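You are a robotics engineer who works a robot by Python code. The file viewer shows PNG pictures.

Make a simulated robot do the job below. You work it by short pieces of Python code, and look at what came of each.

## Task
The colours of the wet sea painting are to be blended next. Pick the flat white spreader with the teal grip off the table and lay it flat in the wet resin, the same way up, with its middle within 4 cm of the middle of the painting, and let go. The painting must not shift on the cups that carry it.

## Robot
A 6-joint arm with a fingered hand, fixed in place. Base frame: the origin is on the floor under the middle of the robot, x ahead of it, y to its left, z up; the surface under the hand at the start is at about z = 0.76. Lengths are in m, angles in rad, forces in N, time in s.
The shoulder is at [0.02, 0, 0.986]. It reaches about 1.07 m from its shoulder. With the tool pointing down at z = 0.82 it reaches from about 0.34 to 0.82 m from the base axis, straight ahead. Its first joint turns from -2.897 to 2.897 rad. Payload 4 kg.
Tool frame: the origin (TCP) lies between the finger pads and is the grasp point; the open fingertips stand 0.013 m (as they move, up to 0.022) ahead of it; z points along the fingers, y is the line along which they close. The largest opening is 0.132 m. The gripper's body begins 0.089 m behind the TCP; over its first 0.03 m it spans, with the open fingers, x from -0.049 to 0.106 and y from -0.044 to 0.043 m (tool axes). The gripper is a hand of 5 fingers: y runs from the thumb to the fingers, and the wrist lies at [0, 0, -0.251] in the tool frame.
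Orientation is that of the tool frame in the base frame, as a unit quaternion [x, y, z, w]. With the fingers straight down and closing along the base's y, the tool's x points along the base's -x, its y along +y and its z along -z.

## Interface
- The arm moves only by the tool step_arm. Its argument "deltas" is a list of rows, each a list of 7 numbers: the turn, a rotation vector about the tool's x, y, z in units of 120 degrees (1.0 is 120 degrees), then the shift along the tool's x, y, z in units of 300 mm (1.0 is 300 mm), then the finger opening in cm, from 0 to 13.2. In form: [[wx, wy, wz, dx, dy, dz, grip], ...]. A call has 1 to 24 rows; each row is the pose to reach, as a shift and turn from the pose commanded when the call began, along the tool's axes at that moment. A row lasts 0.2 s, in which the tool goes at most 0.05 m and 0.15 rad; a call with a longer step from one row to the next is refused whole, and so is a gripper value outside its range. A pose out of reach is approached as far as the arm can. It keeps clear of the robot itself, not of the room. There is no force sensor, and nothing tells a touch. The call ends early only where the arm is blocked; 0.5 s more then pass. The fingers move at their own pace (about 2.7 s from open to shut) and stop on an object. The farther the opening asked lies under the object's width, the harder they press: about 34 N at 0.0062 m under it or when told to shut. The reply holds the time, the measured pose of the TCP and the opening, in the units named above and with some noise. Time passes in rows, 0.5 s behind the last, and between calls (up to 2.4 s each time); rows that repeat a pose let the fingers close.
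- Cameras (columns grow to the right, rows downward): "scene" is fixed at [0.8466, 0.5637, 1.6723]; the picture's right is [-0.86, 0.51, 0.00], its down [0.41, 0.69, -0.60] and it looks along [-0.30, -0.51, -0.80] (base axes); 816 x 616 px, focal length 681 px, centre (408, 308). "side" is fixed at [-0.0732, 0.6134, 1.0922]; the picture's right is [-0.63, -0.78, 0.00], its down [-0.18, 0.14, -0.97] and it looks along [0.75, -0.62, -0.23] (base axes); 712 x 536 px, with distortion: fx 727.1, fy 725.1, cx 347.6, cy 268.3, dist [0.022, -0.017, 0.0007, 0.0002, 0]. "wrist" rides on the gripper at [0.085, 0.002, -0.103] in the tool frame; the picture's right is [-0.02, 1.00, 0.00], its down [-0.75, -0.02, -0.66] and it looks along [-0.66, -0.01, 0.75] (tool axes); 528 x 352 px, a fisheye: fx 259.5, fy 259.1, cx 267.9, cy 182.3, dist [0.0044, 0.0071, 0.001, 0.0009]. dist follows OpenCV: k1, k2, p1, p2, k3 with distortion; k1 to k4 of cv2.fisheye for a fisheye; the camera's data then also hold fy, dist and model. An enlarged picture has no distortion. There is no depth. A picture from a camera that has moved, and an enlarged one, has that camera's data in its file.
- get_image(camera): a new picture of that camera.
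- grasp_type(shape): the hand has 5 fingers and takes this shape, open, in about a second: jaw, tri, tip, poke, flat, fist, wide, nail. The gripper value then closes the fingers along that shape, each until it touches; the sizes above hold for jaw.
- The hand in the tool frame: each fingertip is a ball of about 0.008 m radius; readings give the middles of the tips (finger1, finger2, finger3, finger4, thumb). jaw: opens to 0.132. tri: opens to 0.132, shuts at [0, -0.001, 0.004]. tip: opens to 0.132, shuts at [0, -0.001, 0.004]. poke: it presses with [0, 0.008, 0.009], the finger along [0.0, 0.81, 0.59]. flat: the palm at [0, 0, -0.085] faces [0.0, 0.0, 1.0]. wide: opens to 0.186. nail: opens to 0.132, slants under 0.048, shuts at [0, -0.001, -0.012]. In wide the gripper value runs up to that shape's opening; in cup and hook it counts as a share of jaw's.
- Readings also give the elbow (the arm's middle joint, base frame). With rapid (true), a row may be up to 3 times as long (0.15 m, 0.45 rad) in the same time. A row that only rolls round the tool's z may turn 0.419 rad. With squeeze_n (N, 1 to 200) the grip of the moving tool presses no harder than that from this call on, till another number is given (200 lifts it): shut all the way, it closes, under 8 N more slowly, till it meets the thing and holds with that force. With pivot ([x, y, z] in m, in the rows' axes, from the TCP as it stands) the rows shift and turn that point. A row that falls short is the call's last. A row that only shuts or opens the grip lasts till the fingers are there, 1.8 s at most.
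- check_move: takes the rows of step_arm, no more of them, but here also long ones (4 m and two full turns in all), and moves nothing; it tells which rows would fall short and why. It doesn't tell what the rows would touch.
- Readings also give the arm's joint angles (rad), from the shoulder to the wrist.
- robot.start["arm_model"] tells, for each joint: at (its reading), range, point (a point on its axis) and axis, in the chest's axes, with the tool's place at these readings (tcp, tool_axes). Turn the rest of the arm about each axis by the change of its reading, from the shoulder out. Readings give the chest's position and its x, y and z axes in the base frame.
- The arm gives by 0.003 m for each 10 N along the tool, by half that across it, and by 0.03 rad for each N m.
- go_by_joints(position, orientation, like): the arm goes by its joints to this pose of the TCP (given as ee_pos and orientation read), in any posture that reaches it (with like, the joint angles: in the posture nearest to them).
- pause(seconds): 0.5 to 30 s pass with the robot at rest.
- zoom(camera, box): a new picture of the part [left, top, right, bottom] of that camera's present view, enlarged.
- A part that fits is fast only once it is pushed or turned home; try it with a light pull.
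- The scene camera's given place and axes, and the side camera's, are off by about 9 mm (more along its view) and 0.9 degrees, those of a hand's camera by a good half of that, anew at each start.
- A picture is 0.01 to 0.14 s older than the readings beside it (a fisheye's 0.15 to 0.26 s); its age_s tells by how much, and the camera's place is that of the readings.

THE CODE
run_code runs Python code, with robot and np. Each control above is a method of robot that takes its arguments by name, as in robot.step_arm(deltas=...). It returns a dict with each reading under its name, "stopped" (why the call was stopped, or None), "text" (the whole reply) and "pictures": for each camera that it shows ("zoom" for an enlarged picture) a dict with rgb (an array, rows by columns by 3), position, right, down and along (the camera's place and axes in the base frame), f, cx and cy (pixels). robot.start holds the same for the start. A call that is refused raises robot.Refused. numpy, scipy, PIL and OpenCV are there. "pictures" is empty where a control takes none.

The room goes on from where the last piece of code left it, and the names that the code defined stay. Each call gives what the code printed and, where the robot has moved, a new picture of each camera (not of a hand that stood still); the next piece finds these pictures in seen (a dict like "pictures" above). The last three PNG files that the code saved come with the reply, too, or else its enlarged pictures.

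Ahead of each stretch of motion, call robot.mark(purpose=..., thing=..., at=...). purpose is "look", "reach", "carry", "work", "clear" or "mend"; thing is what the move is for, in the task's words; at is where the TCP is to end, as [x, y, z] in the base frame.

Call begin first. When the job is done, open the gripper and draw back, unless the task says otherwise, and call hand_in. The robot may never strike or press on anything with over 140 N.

Request:
begin()

```text
The code runs in /workdir/runs/start0.
time: 0.0
ee_pos: [0.383, 0.4147, 1.0966]
orientation: [0.0, 1.0, 0.0, 0.0]
width: 0.1318
shape: jaw
fingertips: [[0.0351, 0.0745, 0.0052], [0.0123, 0.0739, 0.0047], [-0.012, 0.0737, 0.0048], [-0.0352, 0.0739, 0.0055], [0.0002, -0.0758, 0.0021]]
joint angles: [-0.852, 0.353, 0.0, 1.471, 0.0, 1.318, -0.719]
elbow: [0.1496, 0.1468, 1.3976]
chest position: [0.0002, 0.0005, 0.9855]
chest axes: [[1.0, 0.0, 0.0], [0.0, 1.0, 0.0], [0.0, 0.0, 1.0]]
at 0 s; pictures: scene, wrist, side
```

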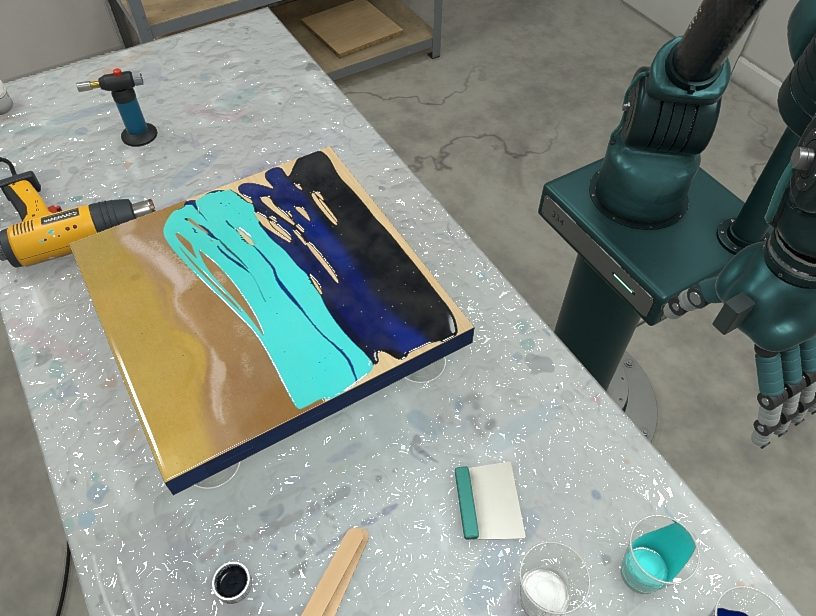

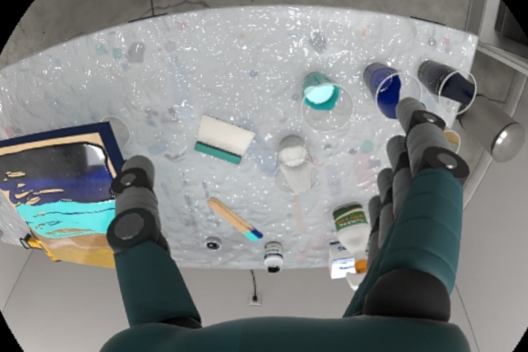

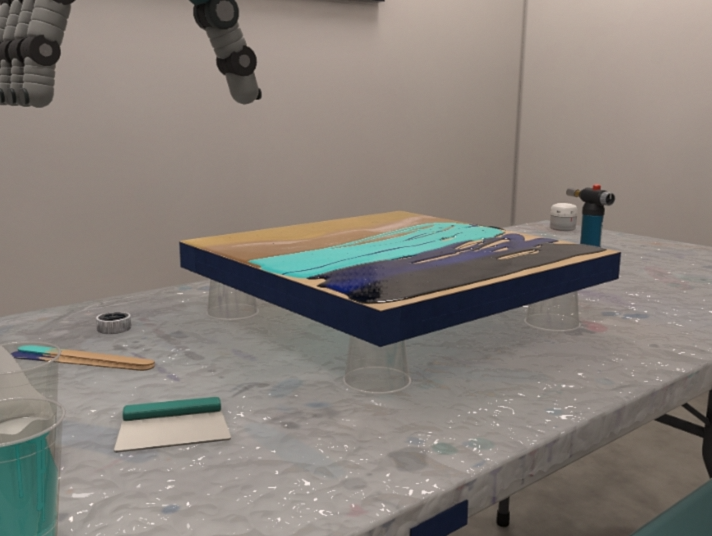

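```python
from PIL import Image
s=robot.start
print({k:v for k,v in s.items() if k not in('pictures',)})
for k,p in s['pictures'].items():
    print(k,{a:(b if a!='rgb' else b.shape) for a,b in p.items()})
z1=robot.zoom(camera='scene',box=[425,440,561,560])
z2=robot.zoom(camera='side',box=[100,365,250,475])
z3=robot.zoom(camera='wrist',box=[175,95,275,185])
for z in (z1,z2,z3):
    print({a:(b if a!='rgb' else b.shape) for a,b in z['pictures']['zoom'].items()})
```

```text
{'stopped': None, 'text': 'time: 0.0\nee_pos: [0.383, 0.4147, 1.0966]\norientation: [0.0, 1.0, 0.0, 0.0]\nwidth: 0.1318\nshape: jaw\nfingertips: [[0.0351, 0.0745, 0.0052], [0.0123, 0.0739, 0.0047], [-0.012, 0.0737, 0.0048], [-0.0352, 0.0739, 0.0055], [0.0002, -0.0758, 0.0021]]\njoint angles: [-0.852, 0.353, 0.0, 1.471, 0.0, 1.318, -0.719]\nelbow: [0.1496, 0.1468, 1.3976]\nchest position: [0.0002, 0.0005, 0.9855]\nchest axes: [[1.0, 0.0, 0.0], [0.0, 1.0, 0.0], [0.0, 0.0, 1.0]]', 'time': 0.0, 'ee_pos': [0.383, 0.4147, 1.0966], 'orientation': [0.0, 1.0, 0.0, 0.0], 'width': 0.1318, 'shape': 'jaw', 'fingertips': [[0.0351, 0.0745, 0.0052], [0.0123, 0.0739, 0.0047], [-0.012, 0.0737, 0.0048], [-0.0352, 0.0739, 0.0055], [0.0002, -0.0758, 0.0021]], 'joint angles': [-0.852, 0.353, 0.0, 1.471, 0.0, 1.318, -0.719], 'elbow': [0.1496, 0.1468, 1.3976], 'chest position': [0.0002, 0.0005, 0.9855], 'chest axes': [[1.0, 0.0, 0.0], [0.0, 1.0, 0.0], [0.0, 0.0, 1.0]], 'arm_model': {'at': [-0.85102, 0.35291, 0.0, 1.47114, 0.0, 1.31737, -0.71977], 'range': [[-2.86234, 2.86234], [-1.46608, 2.05949], [0.0, 0.0], [0.03491, 2.56563], [-1.46608, 1.46608], [-2.00713, 2.00713], [-3.00197, 3.00197]], 'point': [[0.02, 0.0, -0.1761], [0.02, 0.0, 0.0], [0.0511, 0.0355, 0.128], [0.1486, 0.1467, 0.4127], [0.3296, 0.3532, 0.3833], [0.3832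, 0.4144, 0.3623], [0.3832, 0.4144, 0.2923]], 'axis': [[0.0, 0.0, -1.0], [-0.752, 0.6592, 0.0], [0.0, 0.0, 0.0], [-0.752, 0.6592, 0.0], [-0.1652, -0.1884, -0.9681], [-0.752, 0.6591, 0.0], [0.0, 0.0001, -1.0]], 'slides': [False, False, False, False, False, False, False], 'tcp': [0.3832, 0.4144, 0.1109], 'tool_axes': [[-1.0, 0.0, 0.0], [0.0, 1.0, 0.0001], [0.0, 0.0001, -1.0]]}}
scene {'position': array([0.8466, 0.5637, 1.6723]), 'right': array([-0.8621,  0.5067,  0.    ]), 'down': array([ 0.407 ,  0.6923, -0.5959]), 'along': array([-0.3019, -0.5137, -0.8031]), 'f': 680.9, 'cx': 408.0, 'cy': 308.0, 'age_s': 0.027, 'rgb': (616, 816, 3)}
wrist {'position': array([0.2985, 0.415 , 1.1992]), 'right': array([2.120e-02, 9.998e-01, 8.000e-04]), 'down': array([ 0.7532, -0.0165,  0.6577]), 'along': array([ 0.6575, -0.0133, -0.7534]), 'f': 259.5, 'cx': 267.9, 'cy': 182.3, 'fy': 259.1, 'dist': array([0.0044, 0.0071, 0.001 , 0.0009]), 'model': 'fisheye', 'age_s': 0.178, 'rgb': (352, 528, 3)}
side {'position': array([-0.0732,  0.6134,  1.0922]), 'right': array([-0.6317, -0.7752,  0.    ]), 'down': array([-0.1767,  0.144 , -0.9737]), 'along': array([ 0.7548, -0.6151, -0.228 ]), 'f': 727.1, 'cx': 347.6, 'cy': 268.3, 'fy': 725.1, 'dist': array([ 0.022 , -0.017 ,  0.0007,  0.0002,  0.    ]), 'model': 'radial', 'age_s': 0.036, 'rgb': (536, 712, 3)}
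{'position': array([0.8466, 0.5637, 1.6723]), 'right': array([-0.8621,  0.5067,  0.    ]), 'down': array([ 0.407 ,  0.6923, -0.5959]), 'along': array([-0.3019, -0.5137, -0.8031]), 'f': 3495.5, 'cx': -28.3, 'cy': -677.6, 'age_s': 0.027, 'rgb': (616, 816, 3)}
{'position': array([-0.0732,  0.6134,  1.0922]), 'right': array([-0.6317, -0.7752,  0.    ]), 'down': array([-0.1767,  0.144 , -0.9737]), 'along': array([ 0.7548, -0.6151, -0.228 ]), 'f': 3461.1, 'cx': 1175.5, 'cy': -452.8, 'age_s': 0.036, 'rgb': (539, 712, 3)}
{'position': array([0.2985, 0.415 , 1.1992]), 'right': array([2.120e-02, 9.998e-01, 8.000e-04]), 'down': array([ 0.7532, -0.0165,  0.6577]), 'along': array([ 0.6575, -0.0133, -0.7534]), 'f': 1264.4, 'cx': 491.7, 'cy': 488.6, 'age_s': 0.178, 'rgb': (528, 528, 3)}
at 0 s; pictures: 002_zoom.png, 003_zoom.png, 004_zoom.png
```

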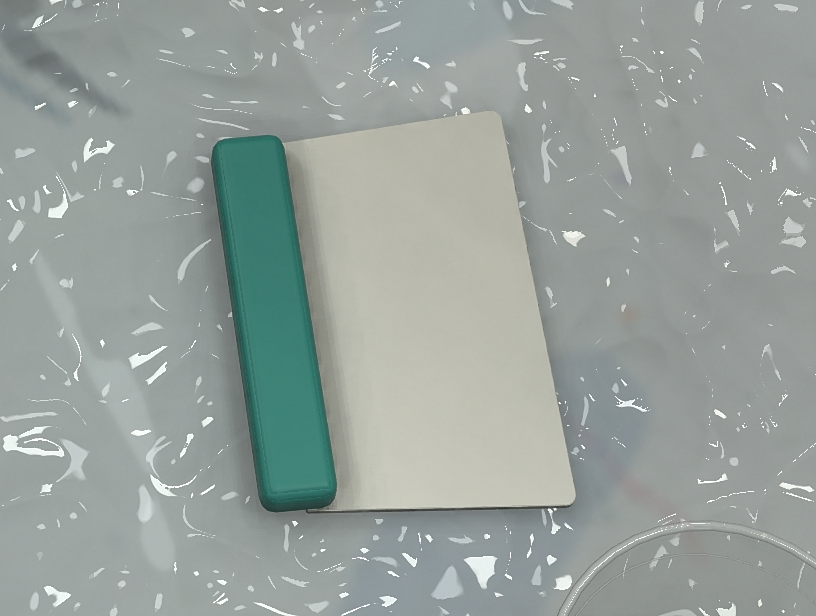

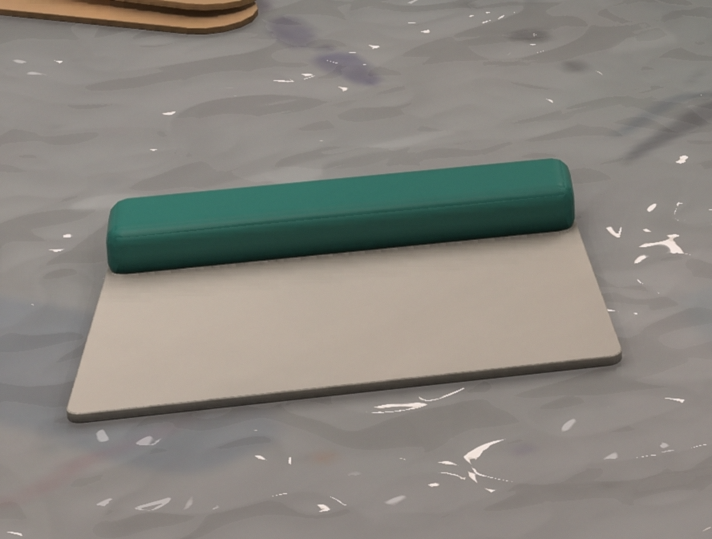

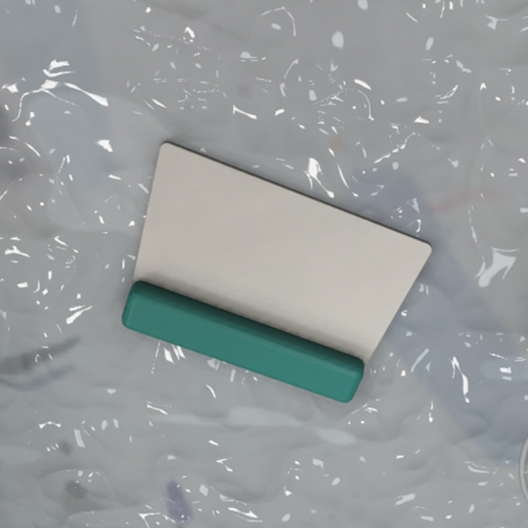

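```python
Z={}
Z['sp_scene']=z1['pictures']['zoom'];Z['sp_side']=z2['pictures']['zoom'];Z['sp_wrist']=z3['pictures']['zoom']
def zm(name,cam,box):
    Z[name]=robot.zoom(camera=cam,box=box)['pictures']['zoom']; return Z[name]
zm('p_scene','scene',[40,120,520,500])
zm('p_side','side',[160,150,640,420])
zm('p_wrist','wrist',[0,90,170,290])
```

```text
at 0 s; pictures: 005_zoom.png, 006_zoom.png, 007_zoom.png
```

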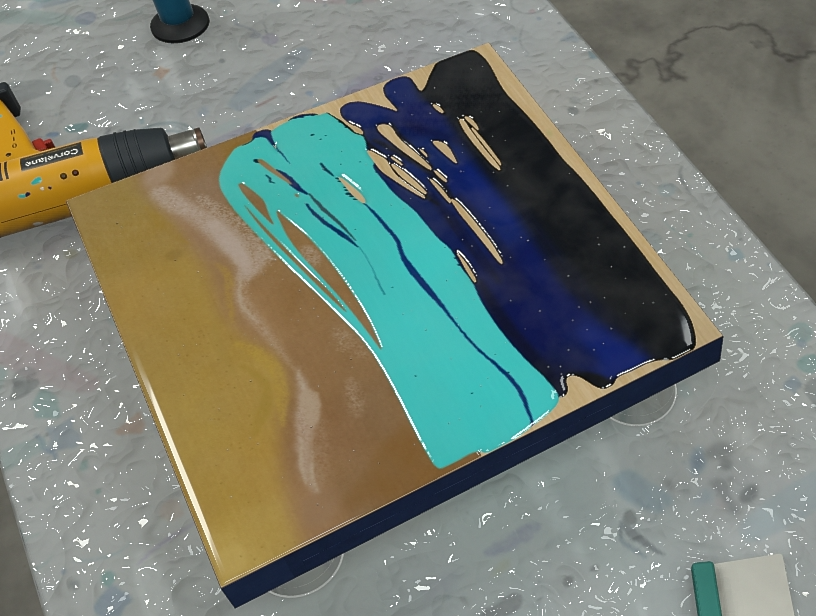

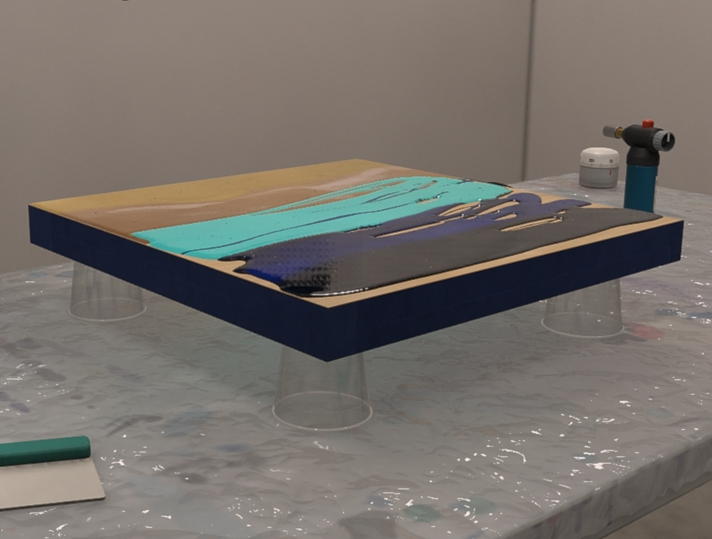

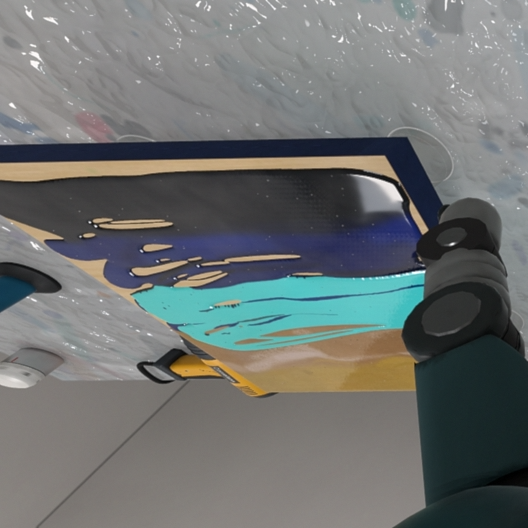

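```python
def ray(p,uv):
    d=p['along']+p['right']*(uv[0]-p['cx'])/p['f']+p['down']*(uv[1]-p['cy'])/p.get('fy',p['f'])
    return np.array(p['position']),d/np.linalg.norm(d)
def tri(obs):
    A=np.zeros((3,3));b=np.zeros(3);rs=[]
    for p,uv in obs:
        o,d=ray(p,uv);M=np.eye(3)-np.outer(d,d);A+=M;b+=M@o;rs.append((o,M))
    x=np.linalg.solve(A,b)
    return x.round(4),[round(float(np.linalg.norm(M@(x-o))),4) for o,M in rs]
def onz(p,uv,z):
    o,d=ray(p,uv);return (o+d*(z-o[2])/d[2]).round(4)
def proj(p,X):
    v=np.array(X)-p['position'];zz=v@p['along']
    return np.array([p['cx']+p['f']*(v@p['right'])/zz,p['cy']+p.get('fy',p['f'])*(v@p['down'])/zz])
for k in Z: print(k,{a:b for a,b in Z[k].items() if a!='rgb'})
S,D,W=Z['sp_scene'],Z['sp_side'],Z['sp_wrist']
print('blade corner A (-y)',tri([(S,(500,110)),(D,(623,355)),(W,(162,141))]))
print('blade corner B (+y)',tri([(S,(577,505)),(D,(66,415)),(W,(434,244))]))
for n,o in (('A',[(S,(500,110)),(D,(623,355)),(W,(162,141))]),('B',[(S,(577,505)),(D,(66,415)),(W,(434,244))])):
    print(n,[onz(p,u,0.762) for p,u in o])
    print(tri(o[:2]),tri(o[1:]),tri([o[0],o[2]]))
PS,PD,PW=Z['p_scene'],Z['p_side'],Z['p_wrist']
print('near',tri([(PS,(722,336)),(PD,(329,307)),(PW,(386,156))]))
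print('near',tri([(PS,(722,336)),(PD,(329,307))]))
print('nearbot',tri([(PS,(722,360)),(PD,(329,362)),(PW,(407,137))]))
print('far+y',tri([(PS,(222,587)),(PD,(28,204))]))
print('near-y',tri([(PS,(488,43)),(PD,(684,220))]))
print('far-y',tri([(PS,(67,201)),(PD,(357,159))]))
```

```text
sp_scene {'position': array([0.8466, 0.5637, 1.6723]), 'right': array([-0.8621,  0.5067,  0.    ]), 'down': array([ 0.407 ,  0.6923, -0.5959]), 'along': array([-0.3019, -0.5137, -0.8031]), 'f': 3495.5, 'cx': -28.3, 'cy': -677.6, 'age_s': 0.027}
sp_side {'position': array([-0.0732,  0.6134,  1.0922]), 'right': array([-0.6317, -0.7752,  0.    ]), 'down': array([-0.1767,  0.144 , -0.9737]), 'along': array([ 0.7548, -0.6151, -0.228 ]), 'f': 3461.1, 'cx': 1175.5, 'cy': -452.8, 'age_s': 0.036}
sp_wrist {'position': array([0.2985, 0.415 , 1.1992]), 'right': array([2.120e-02, 9.998e-01, 8.000e-04]), 'down': array([ 0.7532, -0.0165,  0.6577]), 'along': array([ 0.6575, -0.0133, -0.7534]), 'f': 1264.4, 'cx': 491.7, 'cy': 488.6, 'age_s': 0.178}
p_scene {'position': array([0.8466, 0.5637, 1.6723]), 'right': array([-0.8621,  0.5067,  0.    ]), 'down': array([ 0.407 ,  0.6923, -0.5959]), 'along': array([-0.3019, -0.5137, -0.8031]), 'f': 1103.9, 'cx': 615.5, 'cy': 304.8, 'age_s': 0.027}
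p_side {'position': array([-0.0732,  0.6134,  1.0922]), 'right': array([-0.6317, -0.7752,  0.    ]), 'down': array([-0.1767,  0.144 , -0.9737]), 'along': array([ 0.7548, -0.6151, -0.228 ]), 'f': 1081.5, 'cx': 278.5, 'cy': 244.6, 'age_s': 0.036}
p_wrist {'position': array([0.2985, 0.415 , 1.1992]), 'right': array([2.120e-02, 9.998e-01, 8.000e-04]), 'down': array([ 0.7532, -0.0165,  0.6577]), 'along': array([ 0.6575, -0.0133, -0.7534]), 'f': 379.2, 'cx': 678.0, 'cy': 241.2, 'age_s': 0.178}
blade corner A (-y) (array([0.5117, 0.2875, 0.7612]), [0.0045, 0.0049, 0.0042])
blade corner B (+y) (array([0.5585, 0.387 , 0.7609]), [0.0044, 0.0049, 0.005])
A [array([0.5159, 0.2907, 0.762 ]), array([0.5175, 0.2814, 0.762 ]), array([0.5067, 0.2889, 0.762 ])]
(array([0.5146, 0.2871, 0.7628]), [0.0039, 0.0039]) (array([0.5022, 0.2908, 0.7707]), [0.0007, 0.0007]) (array([0.5118, 0.2865, 0.7509]), [0.0008, 0.0008])
B [array([0.5626, 0.39  , 0.762 ]), array([0.5653, 0.3823, 0.762 ]), array([0.5521, 0.3873, 0.762 ])]
(array([0.562 , 0.3869, 0.7633]), [0.0034, 0.0034]) (array([0.547 , 0.3884, 0.7713]), [0.0005, 0.0005]) (array([0.5589, 0.3871, 0.7501]), [0.0006, 0.0006])
near (array([0.4757, 0.1245, 0.8688]), [0.0047, 0.0069, 0.0047])
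near (array([0.4781, 0.1233, 0.871 ]), [0.0052, 0.0052])
nearbot (array([0.4736, 0.1256, 0.8297]), [0.0042, 0.0058, 0.0035])
far+y (array([0.9363, 0.128 , 0.8775]), [0.005, 0.005])
near-y (array([ 0.4785, -0.3376,  0.8707]), [0.0073, 0.0073])
far-y (array([ 0.9373, -0.3321,  0.8766]), [0.0084, 0.0084])
at 0 s; pictures: none, as the robot has not moved
```

```python
zm('g1','side',[108,392,158,456])
zm('g2','side',[190,385,245,448])
zm('g3','scene',[445,510,500,550])
```

```text
at 0 s; pictures: 008_zoom.png, 009_zoom.png, 010_zoom.png
```

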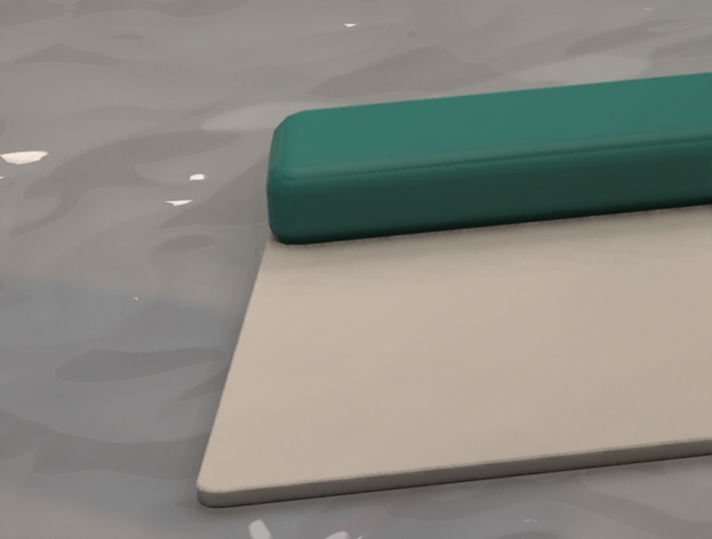

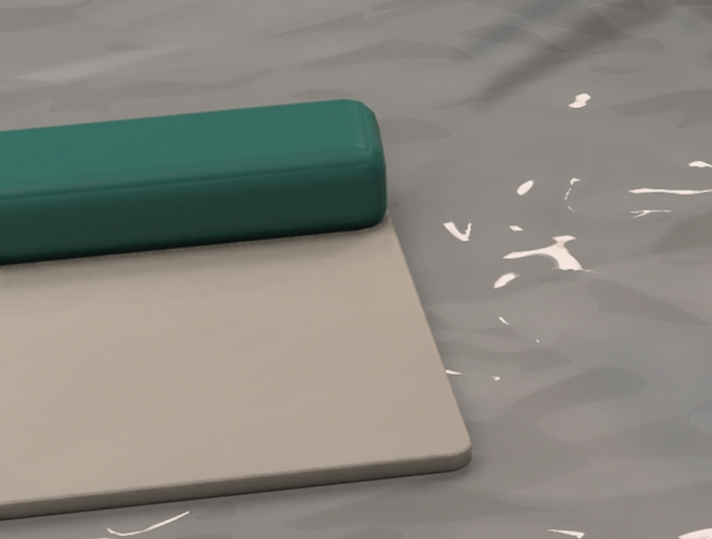

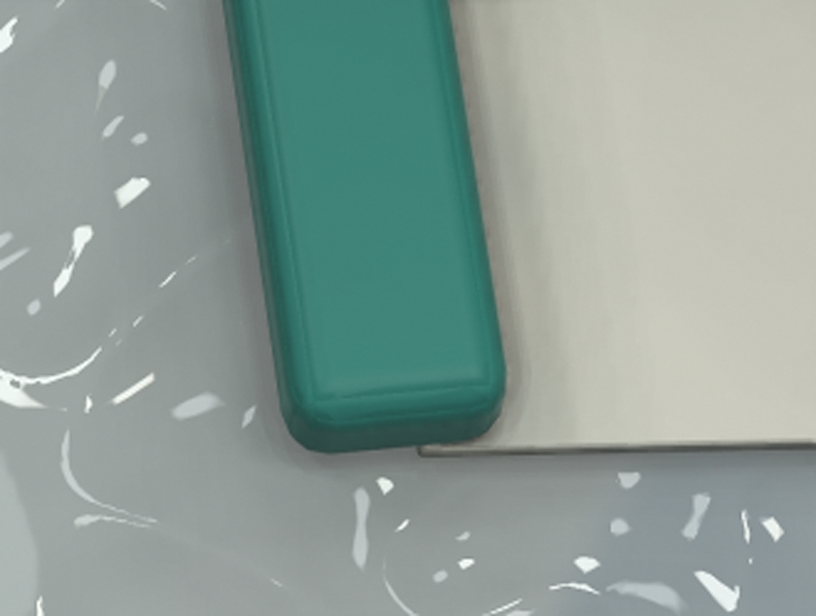

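```python
zm('h_side','side',[0,0,280,140])
zm('h_scene','scene',[640,260,816,460])
zm('h_wrist','wrist',[90,80,470,260])
from scipy.spatial.transform import Rotation as Rot
def tipsw(r):
    R=Rot.from_quat(r['orientation']).as_matrix()
    return np.array(r['ee_pos'])+np.array(r['fingertips'])@R.T
T0=tipsw(s);print(T0)
for k in('h_side','h_scene','h_wrist'):
    print(k,[proj(Z[k],t).round(1) for t in T0],Z[k]['f'])
```

```text
[[0.3479 0.4892 1.0914]
 [0.3707 0.4886 1.0919]
 [0.395  0.4884 1.0918]
 [0.4182 0.4886 1.0911]
 [0.3828 0.3389 1.0945]]
h_side [array([ 84.9, 272.1]), array([ 56. , 269.6]), array([ 26., 270.]), array([ -1.8, 272.9]), array([611.6, 259.6])] 1857.8
h_scene [array([814.5, 441. ]), array([763.4, 471.8]), array([708. , 507.6]), array([654.1, 544.3]), array([392.8, 147.6])] 2097.3
h_wrist [array([422.5, 197.8]), array([401.2, 245.5]), array([383.7, 284.7]), array([370.5, 314. ]), array([ 87.7, 274.7])] 275.3
at 0 s; pictures: 011_zoom.png, 012_zoom.png, 013_zoom.png
```

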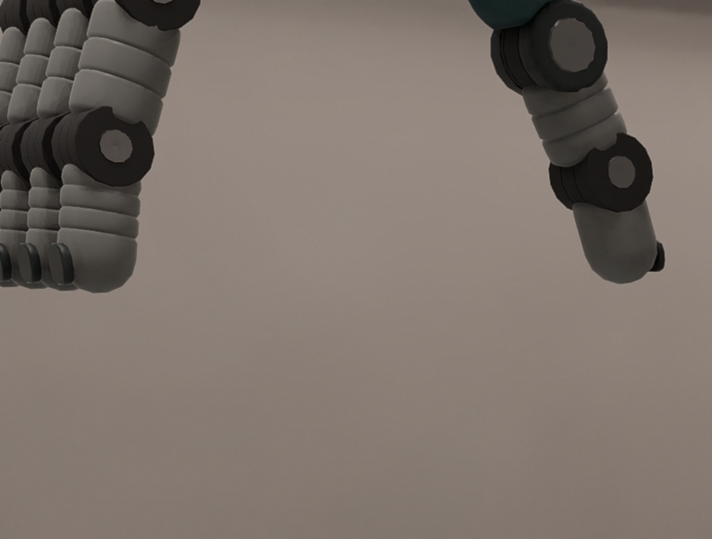

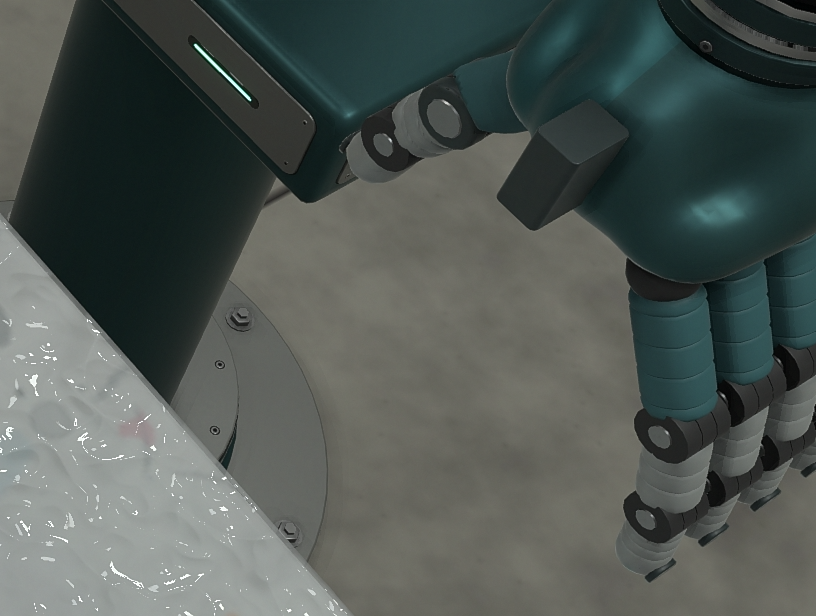

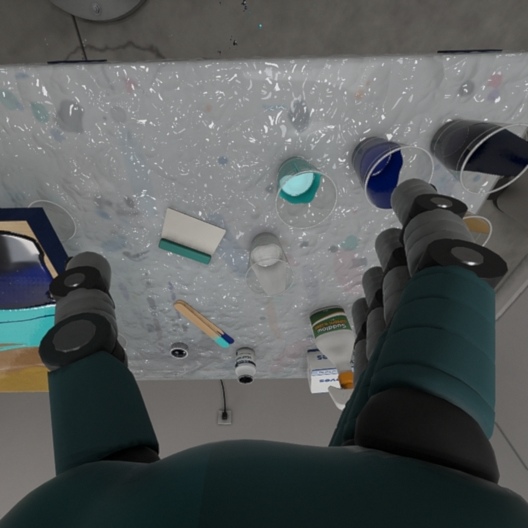

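```python
from scipy.optimize import least_squares
camof={'sp_scene':'scene','sp_side':'side','sp_wrist':'wrist','p_scene':'scene','p_side':'side','p_wrist':'wrist','g1':'side','g2':'side','g3':'scene','h_side':'side','h_scene':'scene','h_wrist':'wrist'}
def corr(p,e):
    # e: shift(3) and rotation(3) in the camera's own axes
    B=np.array([p['right'],p['down'],p['along']]).T
    U,_,Vt=np.linalg.svd(B);B=U@Vt
    B2=B@Rot.from_rotvec(e[3:]).as_matrix()
    q=dict(p);q['position']=np.array(p['position'])+B@e[:3];q['right'],q['down'],q['along']=B2.T
    return q
ci={'scene':0,'side':1,'wrist':2}
sig={'scene':[.005,.005,.009,.009,.009,.009],'side':[.005,.005,.009,.009,.009,.009],'wrist':[.003,.003,.005,.005,.005,.005]}
def unpack(x):
    E=x[:18].reshape(3,6);zt=x[18];A=np.r_[x[19:21],zt+.002];B=np.r_[x[21:23],zt+.002]
    cx,cy,th,a,b,zp,hp=x[23:30]
    c,s_=np.cos(th),np.sin(th)
    P=lambda i,j,dz=0:np.array([cx+i*a/2*c-j*b/2*s_,cy+i*a/2*s_+j*b/2*c,zp-dz])
    return E,zt,A,B,P,hp
def obslist(x):
    E,zt,A,B,P,hp=unpack(x)
    return [('sp_scene',A,(500,110),2),('sp_side',A,(624,355),2),('sp_wrist',A,(162,141),1.5),
     ('sp_scene',B,(577,505),2),('sp_side',B,(65,416),2),('sp_wrist',B,(434,244),1.5),
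     ('p_scene',P(-1,1),(722,336),1),('p_side',P(-1,1),(329,307),1),('p_wrist',P(-1,1),(386,156),1),
     ('p_scene',P(-1,1,hp),(722,360),1.5),('p_side',P(-1,1,hp),(329,362),1),('p_wrist',P(-1,1,hp),(407,137),1),
     ('p_scene',P(1,1),(222,587),1),('p_side',P(1,1),(28,204),1),
     ('p_scene',P(1,1,hp),(235,608),1),('p_side',P(1,1,hp),(30,243),1),
     ('p_scene',P(-1,-1),(488,43),1),('p_side',P(-1,-1),(684,220),1),('p_side',P(-1,-1,hp),(681,260),1),
     ('p_scene',P(1,-1),(67,201),1),('p_side',P(1,-1),(357,159),2),
     ('h_side',T0[0],(100,257),5),('h_side',T0[4],(621,250),5),
     ('h_scene',T0[3],(643,548),5),('h_scene',T0[4],(375,158),5),
     ('h_wrist',T0[0],(414,199),4),('h_wrist',T0[4],(88,272),4)]
def res(x):
    E=x[:18].reshape(3,6);r=[]
    for k,X,uv,sg in obslist(x):
        r+=list((proj(corr(Z[k],E[ci[camof[k]]]),X)-uv)/sg)
    for c in ci:r+=list(E[ci[c]]/sig[c])
    r.append((x[18]-.76)/.005)
    return np.array(r)
x0=np.r_[np.zeros(18),.76,.512,.2875,.5585,.387,.707,-.104,0,.46,.46,.872,.04]
f=least_squares(res,x0,x_scale=.01)
cov=np.linalg.inv(f.jac.T@f.jac)
np.set_printoptions(suppress=True,precision=4,linewidth=150)
print(f.x[:18].reshape(3,6));print(f.x[18:]);print(np.sqrt(np.diag(cov))[18:]);print(res(f.x).round(1))
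E0=f.x[:18].reshape(3,6);XB=f.x.copy()
```

```text
[[ 0.0022  0.0018 -0.0015  0.0068  0.0025  0.0016]
 [-0.0034 -0.0016  0.0006 -0.0096  0.0012 -0.0033]
 [ 0.0013  0.0014 -0.0055 -0.0046  0.      0.0009]]
[ 0.7591  0.5092  0.2885  0.5561  0.3885  0.7039 -0.105   0.0027  0.4612  0.4624  0.8696  0.0404]
[0.0022 0.0016 0.0014 0.0017 0.0012 0.0032 0.0037 0.0039 0.0028 0.0033 0.0019 0.0007]
[-0.4 -0.   0.1  0.1  0.3 -0.3  0.3 -0.1  0.3 -0.1  0.4  0.6  0.9 -0.3  0.1  0.5 -1.  -0.1 -1.7  0.7 -0.7 -0.3 -0.   0.2 -0.6  0.6  0.1  0.4  0.9
 -0.1  0.1 -0.3  0.4 -0.1  0.4 -0.1 -0.4  0.2 -0.1 -0.3 -0.2  0.3 -0.6  0.   0.3 -1.  -0.7  0.4  0.7 -0.5 -0.7 -0.5  0.8 -0.2  0.4  0.4 -0.2  0.8
  0.3  0.2 -0.7 -0.3  0.1 -1.1  0.1 -0.4  0.4  0.5 -1.1 -0.9  0.   0.2 -0.2]
at 0 s; pictures: none, as the robot has not moved
```

```python
import cv2
def tealmask(rgb):
    a=rgb.astype(float);r,g,b=a[...,0],a[...,1],a[...,2]
    m=((g-r)/(g+r+10)>0.16)&(g>b*0.95)
    n,l,st,_=cv2.connectedComponentsWithStats(m.astype(np.uint8))
    return (l==1+np.argmax(st[1:,4])).astype(np.uint8)
dirs=np.array([[np.cos(t),np.sin(t)] for t in np.linspace(0,2*np.pi,72,endpoint=False)])
def hullpts(m):
    c=max(cv2.findContours(m,cv2.RETR_EXTERNAL,cv2.CHAIN_APPROX_NONE)[0],key=len)[:,0,:].astype(float)
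    return c
CT={k:hullpts(tealmask(Z[k]['rgb'])) for k in('sp_scene','sp_side','sp_wrist')}
sph=np.random.RandomState(0).randn(600,3);sph/=np.linalg.norm(sph,axis=1)[:,None]
def grippts(g):
    cx,cy,th,L,Wd,H,z0,r=g
    p=np.sign(sph)*(np.array([L,Wd,H])/2-r)+sph*r
    c,s_=np.cos(th),np.sin(th)
    return np.c_[cx+p[:,0]*c-p[:,1]*s_,cy+p[:,0]*s_+p[:,1]*c,z0+H/2+p[:,2]]
def projN(p,X):
    v=X-p['position'];zz=v@p['along']
    return np.c_[p['cx']+p['f']*(v@p['right'])/zz,p['cy']+p.get('fy',p['f'])*(v@p['down'])/zz]
def dirs_for(c):
    (cx,cy),(w,h),a=cv2.minAreaRect(c.astype(np.float32))
    return dirs
def res2(y):
    x=y[:30];g=y[30:];E=x[:18].reshape(3,6);r=list(res(x));X=grippts(g)
    for k,c in CT.items():
        uv=projN(corr(Z[k],E[ci[camof[k]]]),X)
        r+=list(((uv@dirs.T).max(0)-(c@dirs.T).max(0)-.5)/3)
    return np.array(r)
f2=least_squares(res2,np.r_[XB,.59,.31,1.13,.095,.018,.011,.761,.003],x_scale=.01)
print(f2.x[18:30]);print(f2.x[30:]);cov=np.linalg.inv(f2.jac.T@f2.jac);print(np.sqrt(np.diag(cov))[30:]);print(np.abs(res2(f2.x)[75:]).max())
E0=f2.x[:18].reshape(3,6);G=f2.x[30:]
C=lambda k:corr(Z[k],E0[ci[camof[k]]])
zt=f2.x[18]
th=G[2];u=np.array([np.cos(th),np.sin(th),0]);v=np.array([-np.sin(th),np.cos(th),0]);g0=np.r_[G[:2],zt]
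for k,uv in(('sp_scene',(500,110)),('sp_scene',(577,505)),('sp_scene',(307,510)),('sp_scene',(287,142))):
    X=onz(C(k),uv,zt+.002)-g0;print(X@u,X@v)
print(np.degrees(th))
```

```text
[ 0.7591  0.5091  0.2886  0.5561  0.3884  0.7033 -0.1051  0.0013  0.461   0.4622  0.8696  0.0403]
[0.5982 0.3073 1.1273 0.1002 0.0197 0.011  0.7605 0.0033]
[0.0019 0.0014 0.0044 0.0007 0.0005 0.0006 0.0022 0.0006]
0.5450407117461206
-0.05509301673685696 0.0725920231747346
0.05521071582439956 0.07251088714826551
0.050082458777381364 0.0024323527767497887
-0.05112754123126455 0.012036304997055049
64.59219932718692
at 0 s; pictures: none, as the robot has not moved
```

```python
SC=corr(s['pictures']['scene'],E0[0])
print('white cup rim',onz(SC,(555,578),.86),onz(SC,(520,578),.86),'base',onz(SC,(545,595),.77))
print('teal cup rim',onz(SC,(663,550),.86))
def Rdown(yaw,tilt=0.):
    return Rot.from_euler('z',yaw)*Rot.from_quat([0,1,0,0])*Rot.from_euler('x',tilt)
cmd={'p':np.array([0.3832,0.4144,1.0966]),'R':Rdown(0)}
def rows_for(poses,base=None):
    base=base or cmd;rows=[];Ri=base['R'].inv()
    for p,R,g in poses:
        rows.append([*((Ri*R).as_rotvec()/np.radians(120)),*(Ri.apply(np.array(p)-base['p'])/.3),g])
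    a=np.array([[0]*6]+[r[:6] for r in rows]);d=np.diff(a,axis=0)
    print('max step',(np.linalg.norm(d[:,3:],axis=1)*.3).max().round(4),(np.linalg.norm(d[:,:3],axis=1)*np.radians(120)).max().round(3),len(rows))
    return [[float(x) for x in r] for r in rows]
def go(poses,**kw):
    r=robot.step_arm(deltas=rows_for(poses),**kw)
    cmd['p']=np.array(poses[-1][0],float);cmd['R']=poses[-1][1]
    print(r['text']);print('stopped',r['stopped'],'cmd',cmd['p'])
    return r
def ease(t): return t*t*(3-2*t)
def bez(P,n,e=ease):
    P=np.array(P,float);tt=np.linspace(0,1,400);Q=P[None].repeat(400,0)
    while Q.shape[1]>1: Q=Q[:,:-1]*(1-tt)[:,None,None]+Q[:,1:]*tt[:,None,None]
    Q=Q[:,0];sl=np.r_[0,np.cumsum(np.linalg.norm(np.diff(Q,axis=0),axis=1))];sl/=sl[-1]
    f_=e(np.arange(1,n+1)/n)
    return np.array([np.interp(f_,sl,Q[:,i]) for i in range(3)]).T,f_
pre=np.array([G[0],G[1],0.825])
pts,fr=bez([cmd['p'],[.50,.35,1.06],[G[0],G[1],.98],pre],15)
poses1=[(p,Rdown(th*ease(min(1,(i+1)/13))),3.8) for i,p in enumerate(pts)]
print(pts)
print(robot.check_move(deltas=rows_for(poses1))['text'])
# reach over the painting
for yaw in (th,th-.6):
    vv=np.array([-np.sin(yaw),np.cos(yaw),0]);tp=np.array([.7033,-.1051,.885])-.031*vv
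    print(tp,robot.check_move(deltas=rows_for([(pre,Rdown(th),3.8),(pre+[0,0,.15],Rdown(th),3.8),(tp+[0,0,.07],Rdown(yaw),3.8),(tp,Rdown(yaw),3.8),(tp+[0,0,.15],Rdown(yaw),3.8)]))['text'])
```

```text
white cup rim [0.5863 0.4614 0.86  ] [0.6209 0.4409 0.86  ] base [0.5812 0.4597 0.77  ]
teal cup rim [0.4571 0.501  0.86  ]
[[0.3874 0.4121 1.0953]
 [0.3993 0.4056 1.0912]
 [0.4176 0.3958 1.0843]
 [0.4407 0.3836 1.074 ]
 [0.4672 0.3699 1.0598]
 [0.4952 0.3558 1.0411]
 [0.5227 0.3424 1.0176]
 [0.5474 0.3306 0.9894]
 [0.5675 0.3212 0.9578]
 [0.582  0.3145 0.925 ]
 [0.5911 0.3105 0.8935]
 [0.5958 0.3084 0.8659]
 [0.5977 0.3075 0.8441]
 [0.5982 0.3073 0.83  ]
 [0.5982 0.3073 0.825 ]]
max step 0.0393 0.13 15
every row is in reach
fingertips at the last pose, as now bent (base frame): [[0.516, 0.307, 0.82], [0.526, 0.328, 0.82], [0.537, 0.35, 0.82], [0.546, 0.371, 0.82], [0.667, 0.275, 0.822]]
max step 0.4465 1.127 5
[ 0.7313 -0.1184  0.885 ] every row is in reach
fingertips at the last pose, as now bent (base frame): [[0.649, -0.118, 1.03], [0.659, -0.097, 1.03], [0.67, -0.076, 1.03], [0.68, -0.055, 1.03], [0.8, -0.151, 1.032]]
max step 0.4559 1.127 5
[ 0.7189 -0.1319  0.885 ] every row is in reach
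fingertips at the last pose, as now bent (base frame): [[0.651, -0.086, 1.03], [0.671, -0.074, 1.03], [0.692, -0.062, 1.03], [0.712, -0.05, 1.03], [0.757, -0.198, 1.032]]
at 0 s; pictures: scene, wrist, side
```

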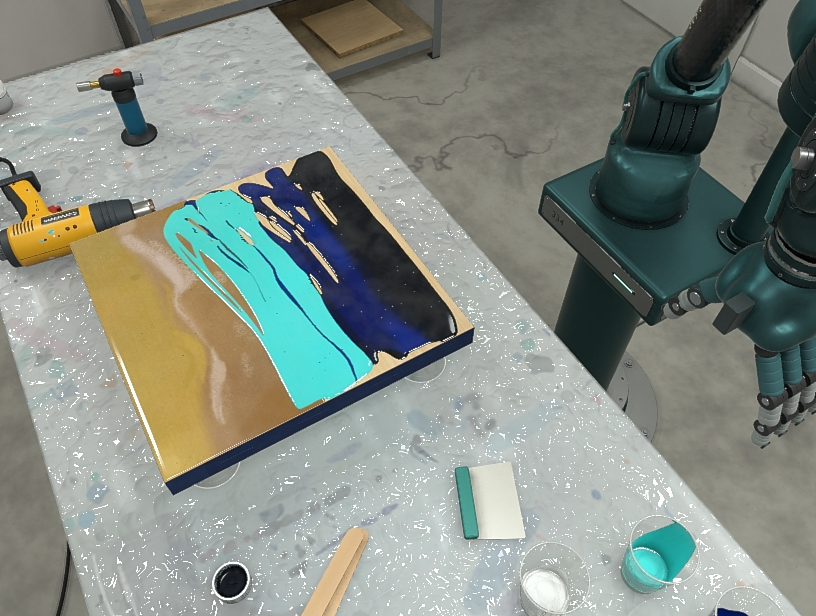

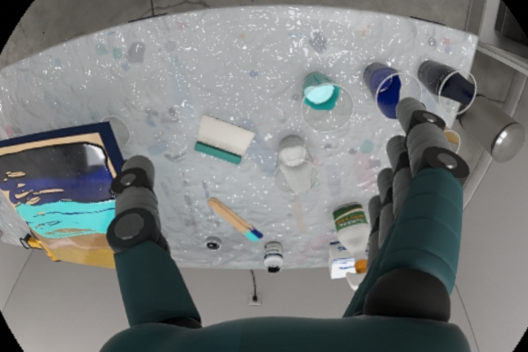

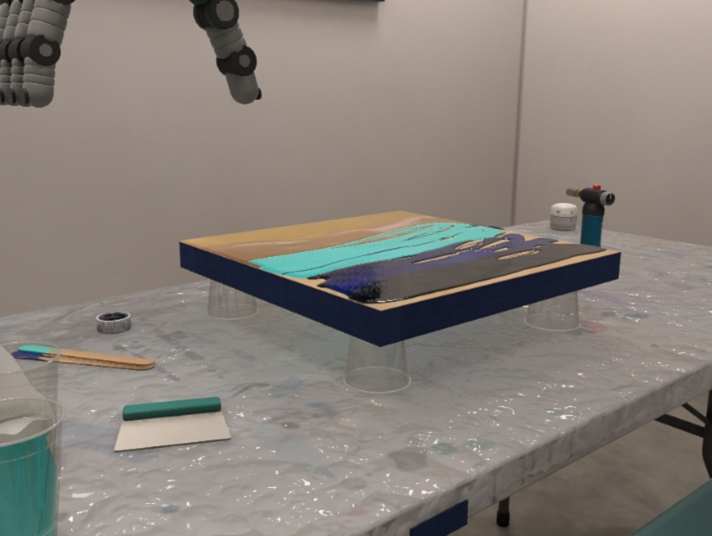

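```python
pre=np.array([G[0],G[1],0.815])
pts,fr=bez([cmd['p'],[.50,.35,1.06],[G[0],G[1],.98],pre],15)
poses1=[(p,Rdown(th*ease(min(1,(i+1)/13))),3.6) for i,p in enumerate(pts)]
robot.mark(purpose='reach',thing='the flat white spreader with the teal grip',at=[float(x) for x in pre])
r1=go(poses1)
print(tipsw(r1))
```

```text
max step 0.0402 0.13 15
time: 3.4
ee_pos: [0.5994, 0.3067, 0.816]
orientation: [-0.534, 0.846, 0.001, -0.003]
width: 0.0366
shape: jaw
fingertips: [[0.0357, 0.0258, 0.0055], [0.0115, 0.026, 0.0051], [-0.0123, 0.0259, 0.0043], [-0.0351, 0.0265, 0.0047], [0.0001, -0.0276, 0.0028]]
joint angles: [-0.485, 0.815, 0.0, 1.463, -0.003, 0.869, -2.21]
elbow: [0.3376, 0.1661, 1.2686]
joints allow a turn about the tool's z of: [5.236, -0.698]
chest position: [0.0002, 0.0005, 0.9855]
chest axes: [[1.0, 0.0, 0.0], [0.0, 1.0, 0.0], [0.0, 0.0, 1.0]]
stopped None cmd [0.5982 0.3073 0.815 ]
[[0.5607 0.2856 0.8108]
 [0.571  0.3075 0.8111]
 [0.5813 0.3289 0.8118]
 [0.5905 0.3498 0.8113]
 [0.6243 0.2947 0.8131]]
at 3 s; pictures: scene, wrist, side
```

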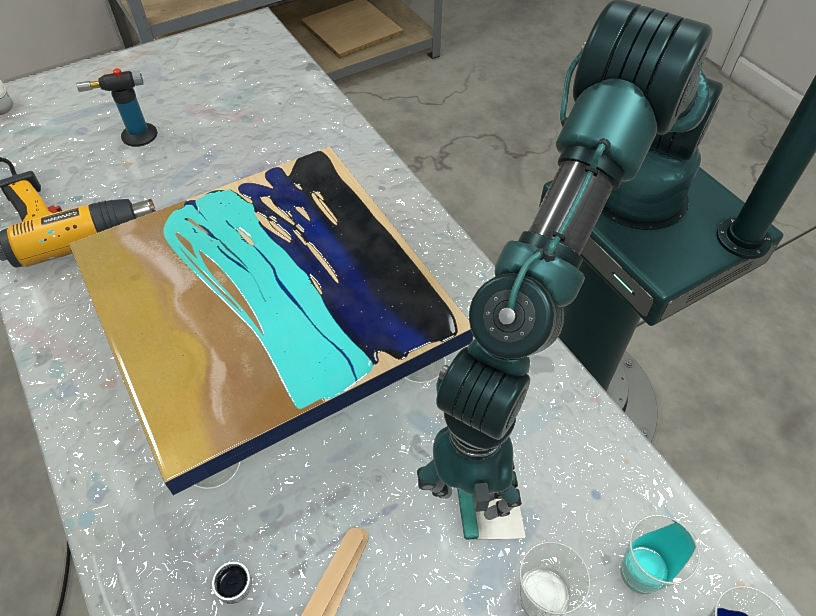

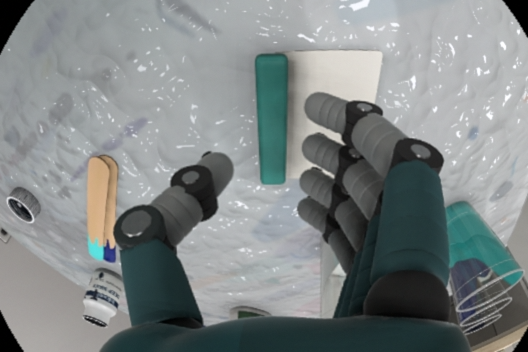

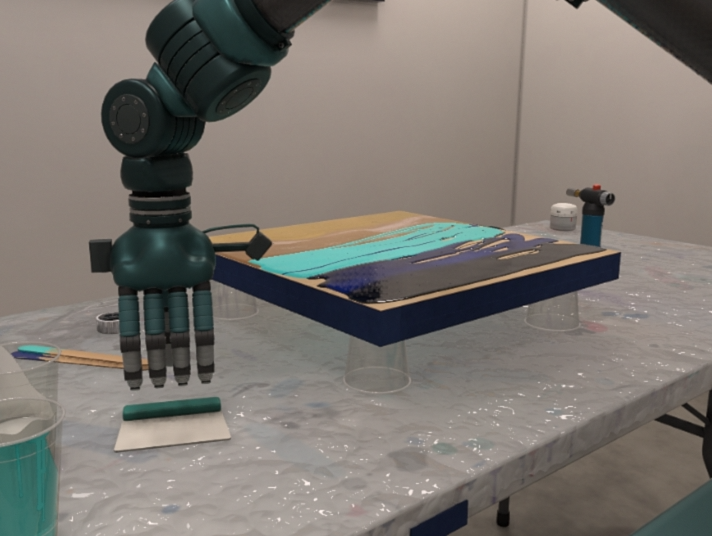

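```python
zm('w2','wrist',[170,30,410,240]);camof['w2']='wrist'
zm('d2','side',[90,330,250,460]);camof['d2']='side'
zm('s2','scene',[405,440,545,550]);camof['s2']='scene'
T1=tipsw(r1)
for k in('w2','d2','s2'):
    print(k,{a:b for a,b in Z[k].items() if a!='rgb'})
    print(projN(C(k),T1).round(1))
    uv=projN(C(k),grippts(G));print(uv.min(0),uv.max(0))
    print(projN(C(k),np.array([np.r_[f2.x[19:21],zt+.002],np.r_[f2.x[21:23],zt+.002]])))
```

```text
w2 {'position': array([0.5617, 0.2309, 0.9191]), 'right': array([-0.894 ,  0.448 ,  0.0034]), 'down': array([0.3404, 0.6742, 0.6555]), 'along': array([ 0.2914,  0.5872, -0.7552]), 'f': 458.7, 'cx': 206.7, 'cy': 378.3, 'age_s': 0.183}
[[298.1 238.2]
 [289.8 317.1]
 [282.5 379.5]
 [278.3 426. ]
 [112.8 355.1]]
[171.6131 132.3713] [234.2018 381.8137]
[[434.2226 107.2474]
 [363.323  374.8373]]
d2 {'position': array([-0.0732,  0.6134,  1.0922]), 'right': array([-0.6317, -0.7752,  0.    ]), 'down': array([-0.1767,  0.144 , -0.9737]), 'along': array([ 0.7548, -0.6151, -0.228 ]), 'f': 3011.8, 'cx': 1089.8, 'cy': -255.6, 'age_s': 0.04}
[[505.9 184.6]
 [405.6 192.4]
 [305.3 198.1]
 [208.  209.3]
 [355.5 112.8]]
[159.5922 276.713 ] [566.1573 376.2393]
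[[609.4461 447.8382]
 [123.5746 500.7458]]
s2 {'position': array([0.8466, 0.5637, 1.6723]), 'right': array([-0.8621,  0.5067,  0.    ]), 'down': array([ 0.407 ,  0.6923, -0.5959]), 'along': array([-0.3019, -0.5137, -0.8031]), 'f': 3813.3, 'cx': 32.8, 'cy': -739.2, 'age_s': 0.031}
[[452.1 125. ]
 [468.9 219.2]
 [485.  314.4]
 [503.3 410.2]
 [251.4 281.4]]
[293.9946 147.7205] [429.9255 556.7272]
[[608.5274 119.5976]
 [694.434  550.472 ]]
at 3 s; pictures: 020_zoom.png, 021_zoom.png, 022_zoom.png
```

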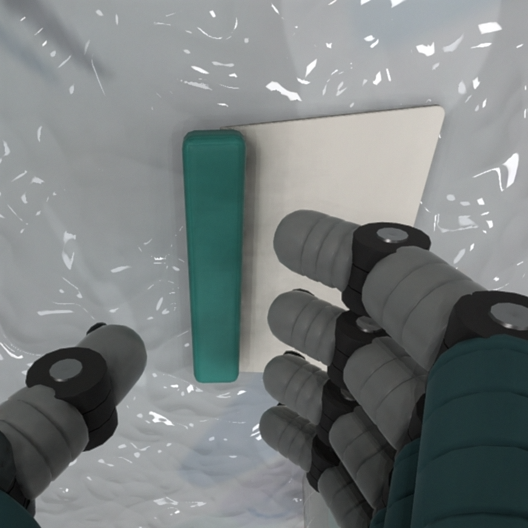

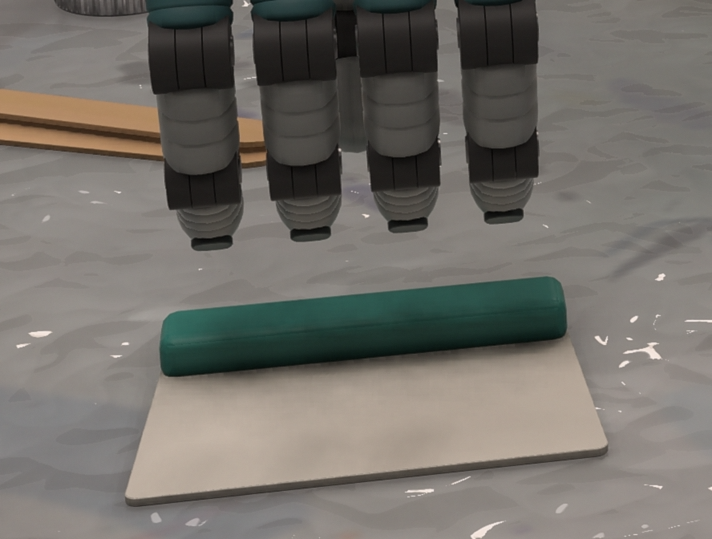

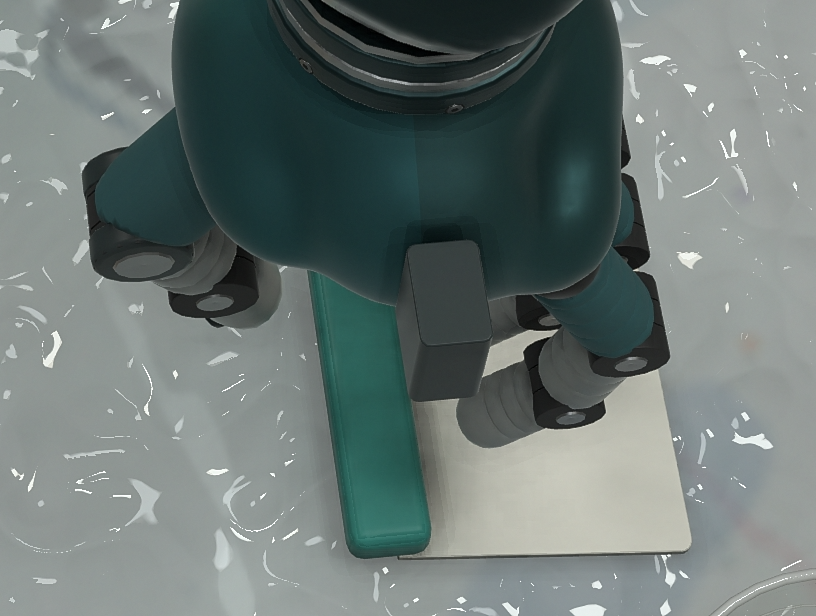

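```python
def tealmask2(k,box):
    rgb=Z[k]['rgb'].copy();m=np.zeros(rgb.shape[:2],bool);m[box[1]:box[3],box[0]:box[2]]=True;rgb[~m]=128
    return hullpts(tealmask(rgb))
CT['w2']=tealmask2('w2',[170,110,260,400]);CT['d2']=tealmask2('d2',[140,262,590,400])
tipn=np.array([[.0352,.0261,.005],[.0118,.0261,.005],[-.0118,.0261,.005],[-.0352,.0261,.005],[0,-.0277,.003]])
R1=Rot.from_quat(r1['orientation']);p1=np.array(r1['ee_pos'])
def moved(p,d,p0):
    q=dict(p);Rd=Rot.from_rotvec(d[3:])
    q['position']=p0+d[:3]+Rd.apply(p['position']-p0)
    for a in('right','down','along'):q[a]=Rd.apply(p[a])
    return q
def res3(y):
    x=y[:30];g=y[30:38];d=y[38:44];E=x[:18].reshape(3,6);r=list(res(x));X=grippts(g)
    def cam(k):
        c=corr(Z[k],E[ci[camof[k]]])
        return moved(c,d,p1) if k=='w2' else c
    for k,c in CT.items():
        uv=projN(cam(k),X)
        r+=list(((uv@dirs.T).max(0)-(c@dirs.T).max(0)-.5)/4)
    _,zt_,A,B,P,hp=unpack(x)
    T=p1+d[:3]+(Rot.from_rotvec(d[3:])*R1).apply(tipn)
    ob=[('w2',A,(445,104),2),('w2',T[0],(304,240),2.5),('w2',T[1],(295,317),2.5),('w2',T[2],(288,380),2.5),('w2',T[3],(283,428),2.5),('w2',T[4],(116,354),2.5),
        ('d2',T[0],(502,183),4),('d2',T[1],(406,192),4),('d2',T[2],(309,201),4),('d2',T[3],(210,210),4),('d2',T[4],(352,123),4),
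        ('s2',T[3],(491,413),3),('s2',T[4],(248,294),4)]
    for k,Xp,uv,sg in ob:r+=list((proj(cam(k),Xp)-uv)/sg)
    r+=list(d/np.array([.0007]*3+[.003]*3))
    return np.array(r)
f3=least_squares(res3,np.r_[f2.x,np.zeros(6)],x_scale=.01)
print(f3.x[:18].reshape(3,6));print(f3.x[18:30]);print(f3.x[30:38]);print(f3.x[38:]);cov=np.linalg.inv(f3.jac.T@f3.jac);print(np.sqrt(np.diag(cov))[18:]);rr=res3(f3.x);print(rr[-32:].round(1),rr[:73].round(1),np.abs(rr[73:-32]).max())
rs=[robot.get_image(camera='side') for i in range(6)]
print([ (q.get('ee_pos'),q.get('orientation')) for q in rs])
```

```text
[[ 0.003   0.0015  0.002   0.007   0.0042  0.004 ]
 [-0.0048 -0.0016  0.0013 -0.0094  0.0038 -0.0028]
 [-0.0004  0.0015 -0.005  -0.0027  0.0026  0.0028]]
[ 0.76    0.5078  0.2886  0.5548  0.3882  0.7006 -0.1038 -0.0004  0.4594  0.4608  0.8704  0.0402]
[0.5966 0.3074 1.1259 0.0998 0.0195 0.011  0.7616 0.0033]
[ 0.0004 -0.0003 -0.0001  0.001   0.0003  0.0001]
[0.0008 0.0007 0.0007 0.0007 0.0007 0.0016 0.0016 0.003  0.0013 0.0018 0.0009 0.0006 0.0007 0.0007 0.0041 0.0004 0.0005 0.0006 0.0009 0.0006 0.0006
 0.0006 0.0006 0.0029 0.0028 0.0026]
[ 0.3  0.6  0.3  0.1  0.  -0.3 -0.3 -1.2 -0.8 -0.8  0.2  0.6 -0.   0.4 -0.3  0.3 -0.9  0.2 -1.1  0.2  0.2 -2.1  1.   1.  -1.4 -1.7  0.6 -0.4 -0.1
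  0.3  0.1  0. ] [-0.7 -0.2  0.   0.3 -0.1 -0.3  0.4 -0.2  0.2  0.2  0.1  0.8  0.9 -0.3 -0.3  0.6 -1.5 -0.3 -1.7  0.7 -1.1 -0.3 -0.5 -0.  -0.7  0.6  0.1  0.5  0.8
 -0.2  0.1 -0.3  0.4 -0.2  0.3  0.  -0.6  0.3 -0.1 -0.4 -0.1  0.4 -0.8  0.   0.1 -1.  -0.7  0.5  0.3 -0.7  0.2 -0.5  1.2 -0.1  0.6  0.3  0.2  0.8
  0.5  0.4 -1.  -0.3  0.1 -1.   0.4 -0.3 -0.1  0.5 -1.  -0.5  0.5  0.6  0. ] 0.4178631352098421
[(None, None), (None, None), (None, None), (None, None), (None, None), (None, None)]
at 3 s; pictures: none, as the robot has not moved
```

```python
E0=f3.x[:18].reshape(3,6);G=f3.x[30:38];zt=f3.x[18];d1=f3.x[38:]
pa=p1+d1[:3];Ra=Rot.from_rotvec(d1[3:])*R1
def CC(k):
    c=corr(Z[k],E0[ci[camof[k]]]);return moved(c,d1,p1) if camof[k]=='wrist' else c
def ontoolx(c,uv,x,pa=pa,Ra=Ra):
    o,d=ray(c,uv);o=Ra.inv().apply(o-pa);d=Ra.inv().apply(d);return (o+d*(x-o[0])/d[0]).round(4)
print('f1 dip',ontoolx(CC('w2'),(392,235),.0447),'pip',ontoolx(CC('w2'),(513,312),.046))
print('f4 dip',ontoolx(CC('s2'),(571,417),-.0447),'pip',ontoolx(CC('s2'),(630,364),-.046))
print('th dip',ontoolx(CC('w2'),(65,370),.0095),ontoolx(CC('s2'),(212,302),-.0095))
zm('n1','side',[118,360,222,400]);camof['n1']='side'
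zm('n2','wrist',[285,80,375,230]);camof['n2']='wrist'
zm('n3','wrist',[165,135,250,215]);camof['n3']='wrist'
for k in('n1','n2','n3'):print(k,Z[k]['f'],projN(CC(k),pa+Ra.apply(tipn)).round(1))
```

```text
f1 dip [ 0.0447  0.0405 -0.0138] pip [ 0.046   0.0495 -0.0459]
f4 dip [-0.0447  0.0399 -0.017 ] pip [-0.046   0.0489 -0.0505]
th dip [ 0.0095 -0.0373 -0.0149] [-0.0095 -0.0366 -0.014 ]
n1 4996.1 [[598.4 231.6]
 [437.4 246. ]
 [272.6 260.7]
 [106.7 275.5]
 [351.3 115.6]]
n2 824.5 [[ 221.9  117.1]
 [ 204.5  253.8]
 [ 190.6  363. ]
 [ 179.4  451. ]
 [-116.6  324.1]]
n3 1488.9 [[ 948.7 -138.8]
 [ 917.2  108. ]
 [ 892.1  305.3]
 [ 871.8  464.1]
 [ 337.4  234.9]]
at 3 s; pictures: 029_zoom.png, 030_zoom.png, 031_zoom.png
```

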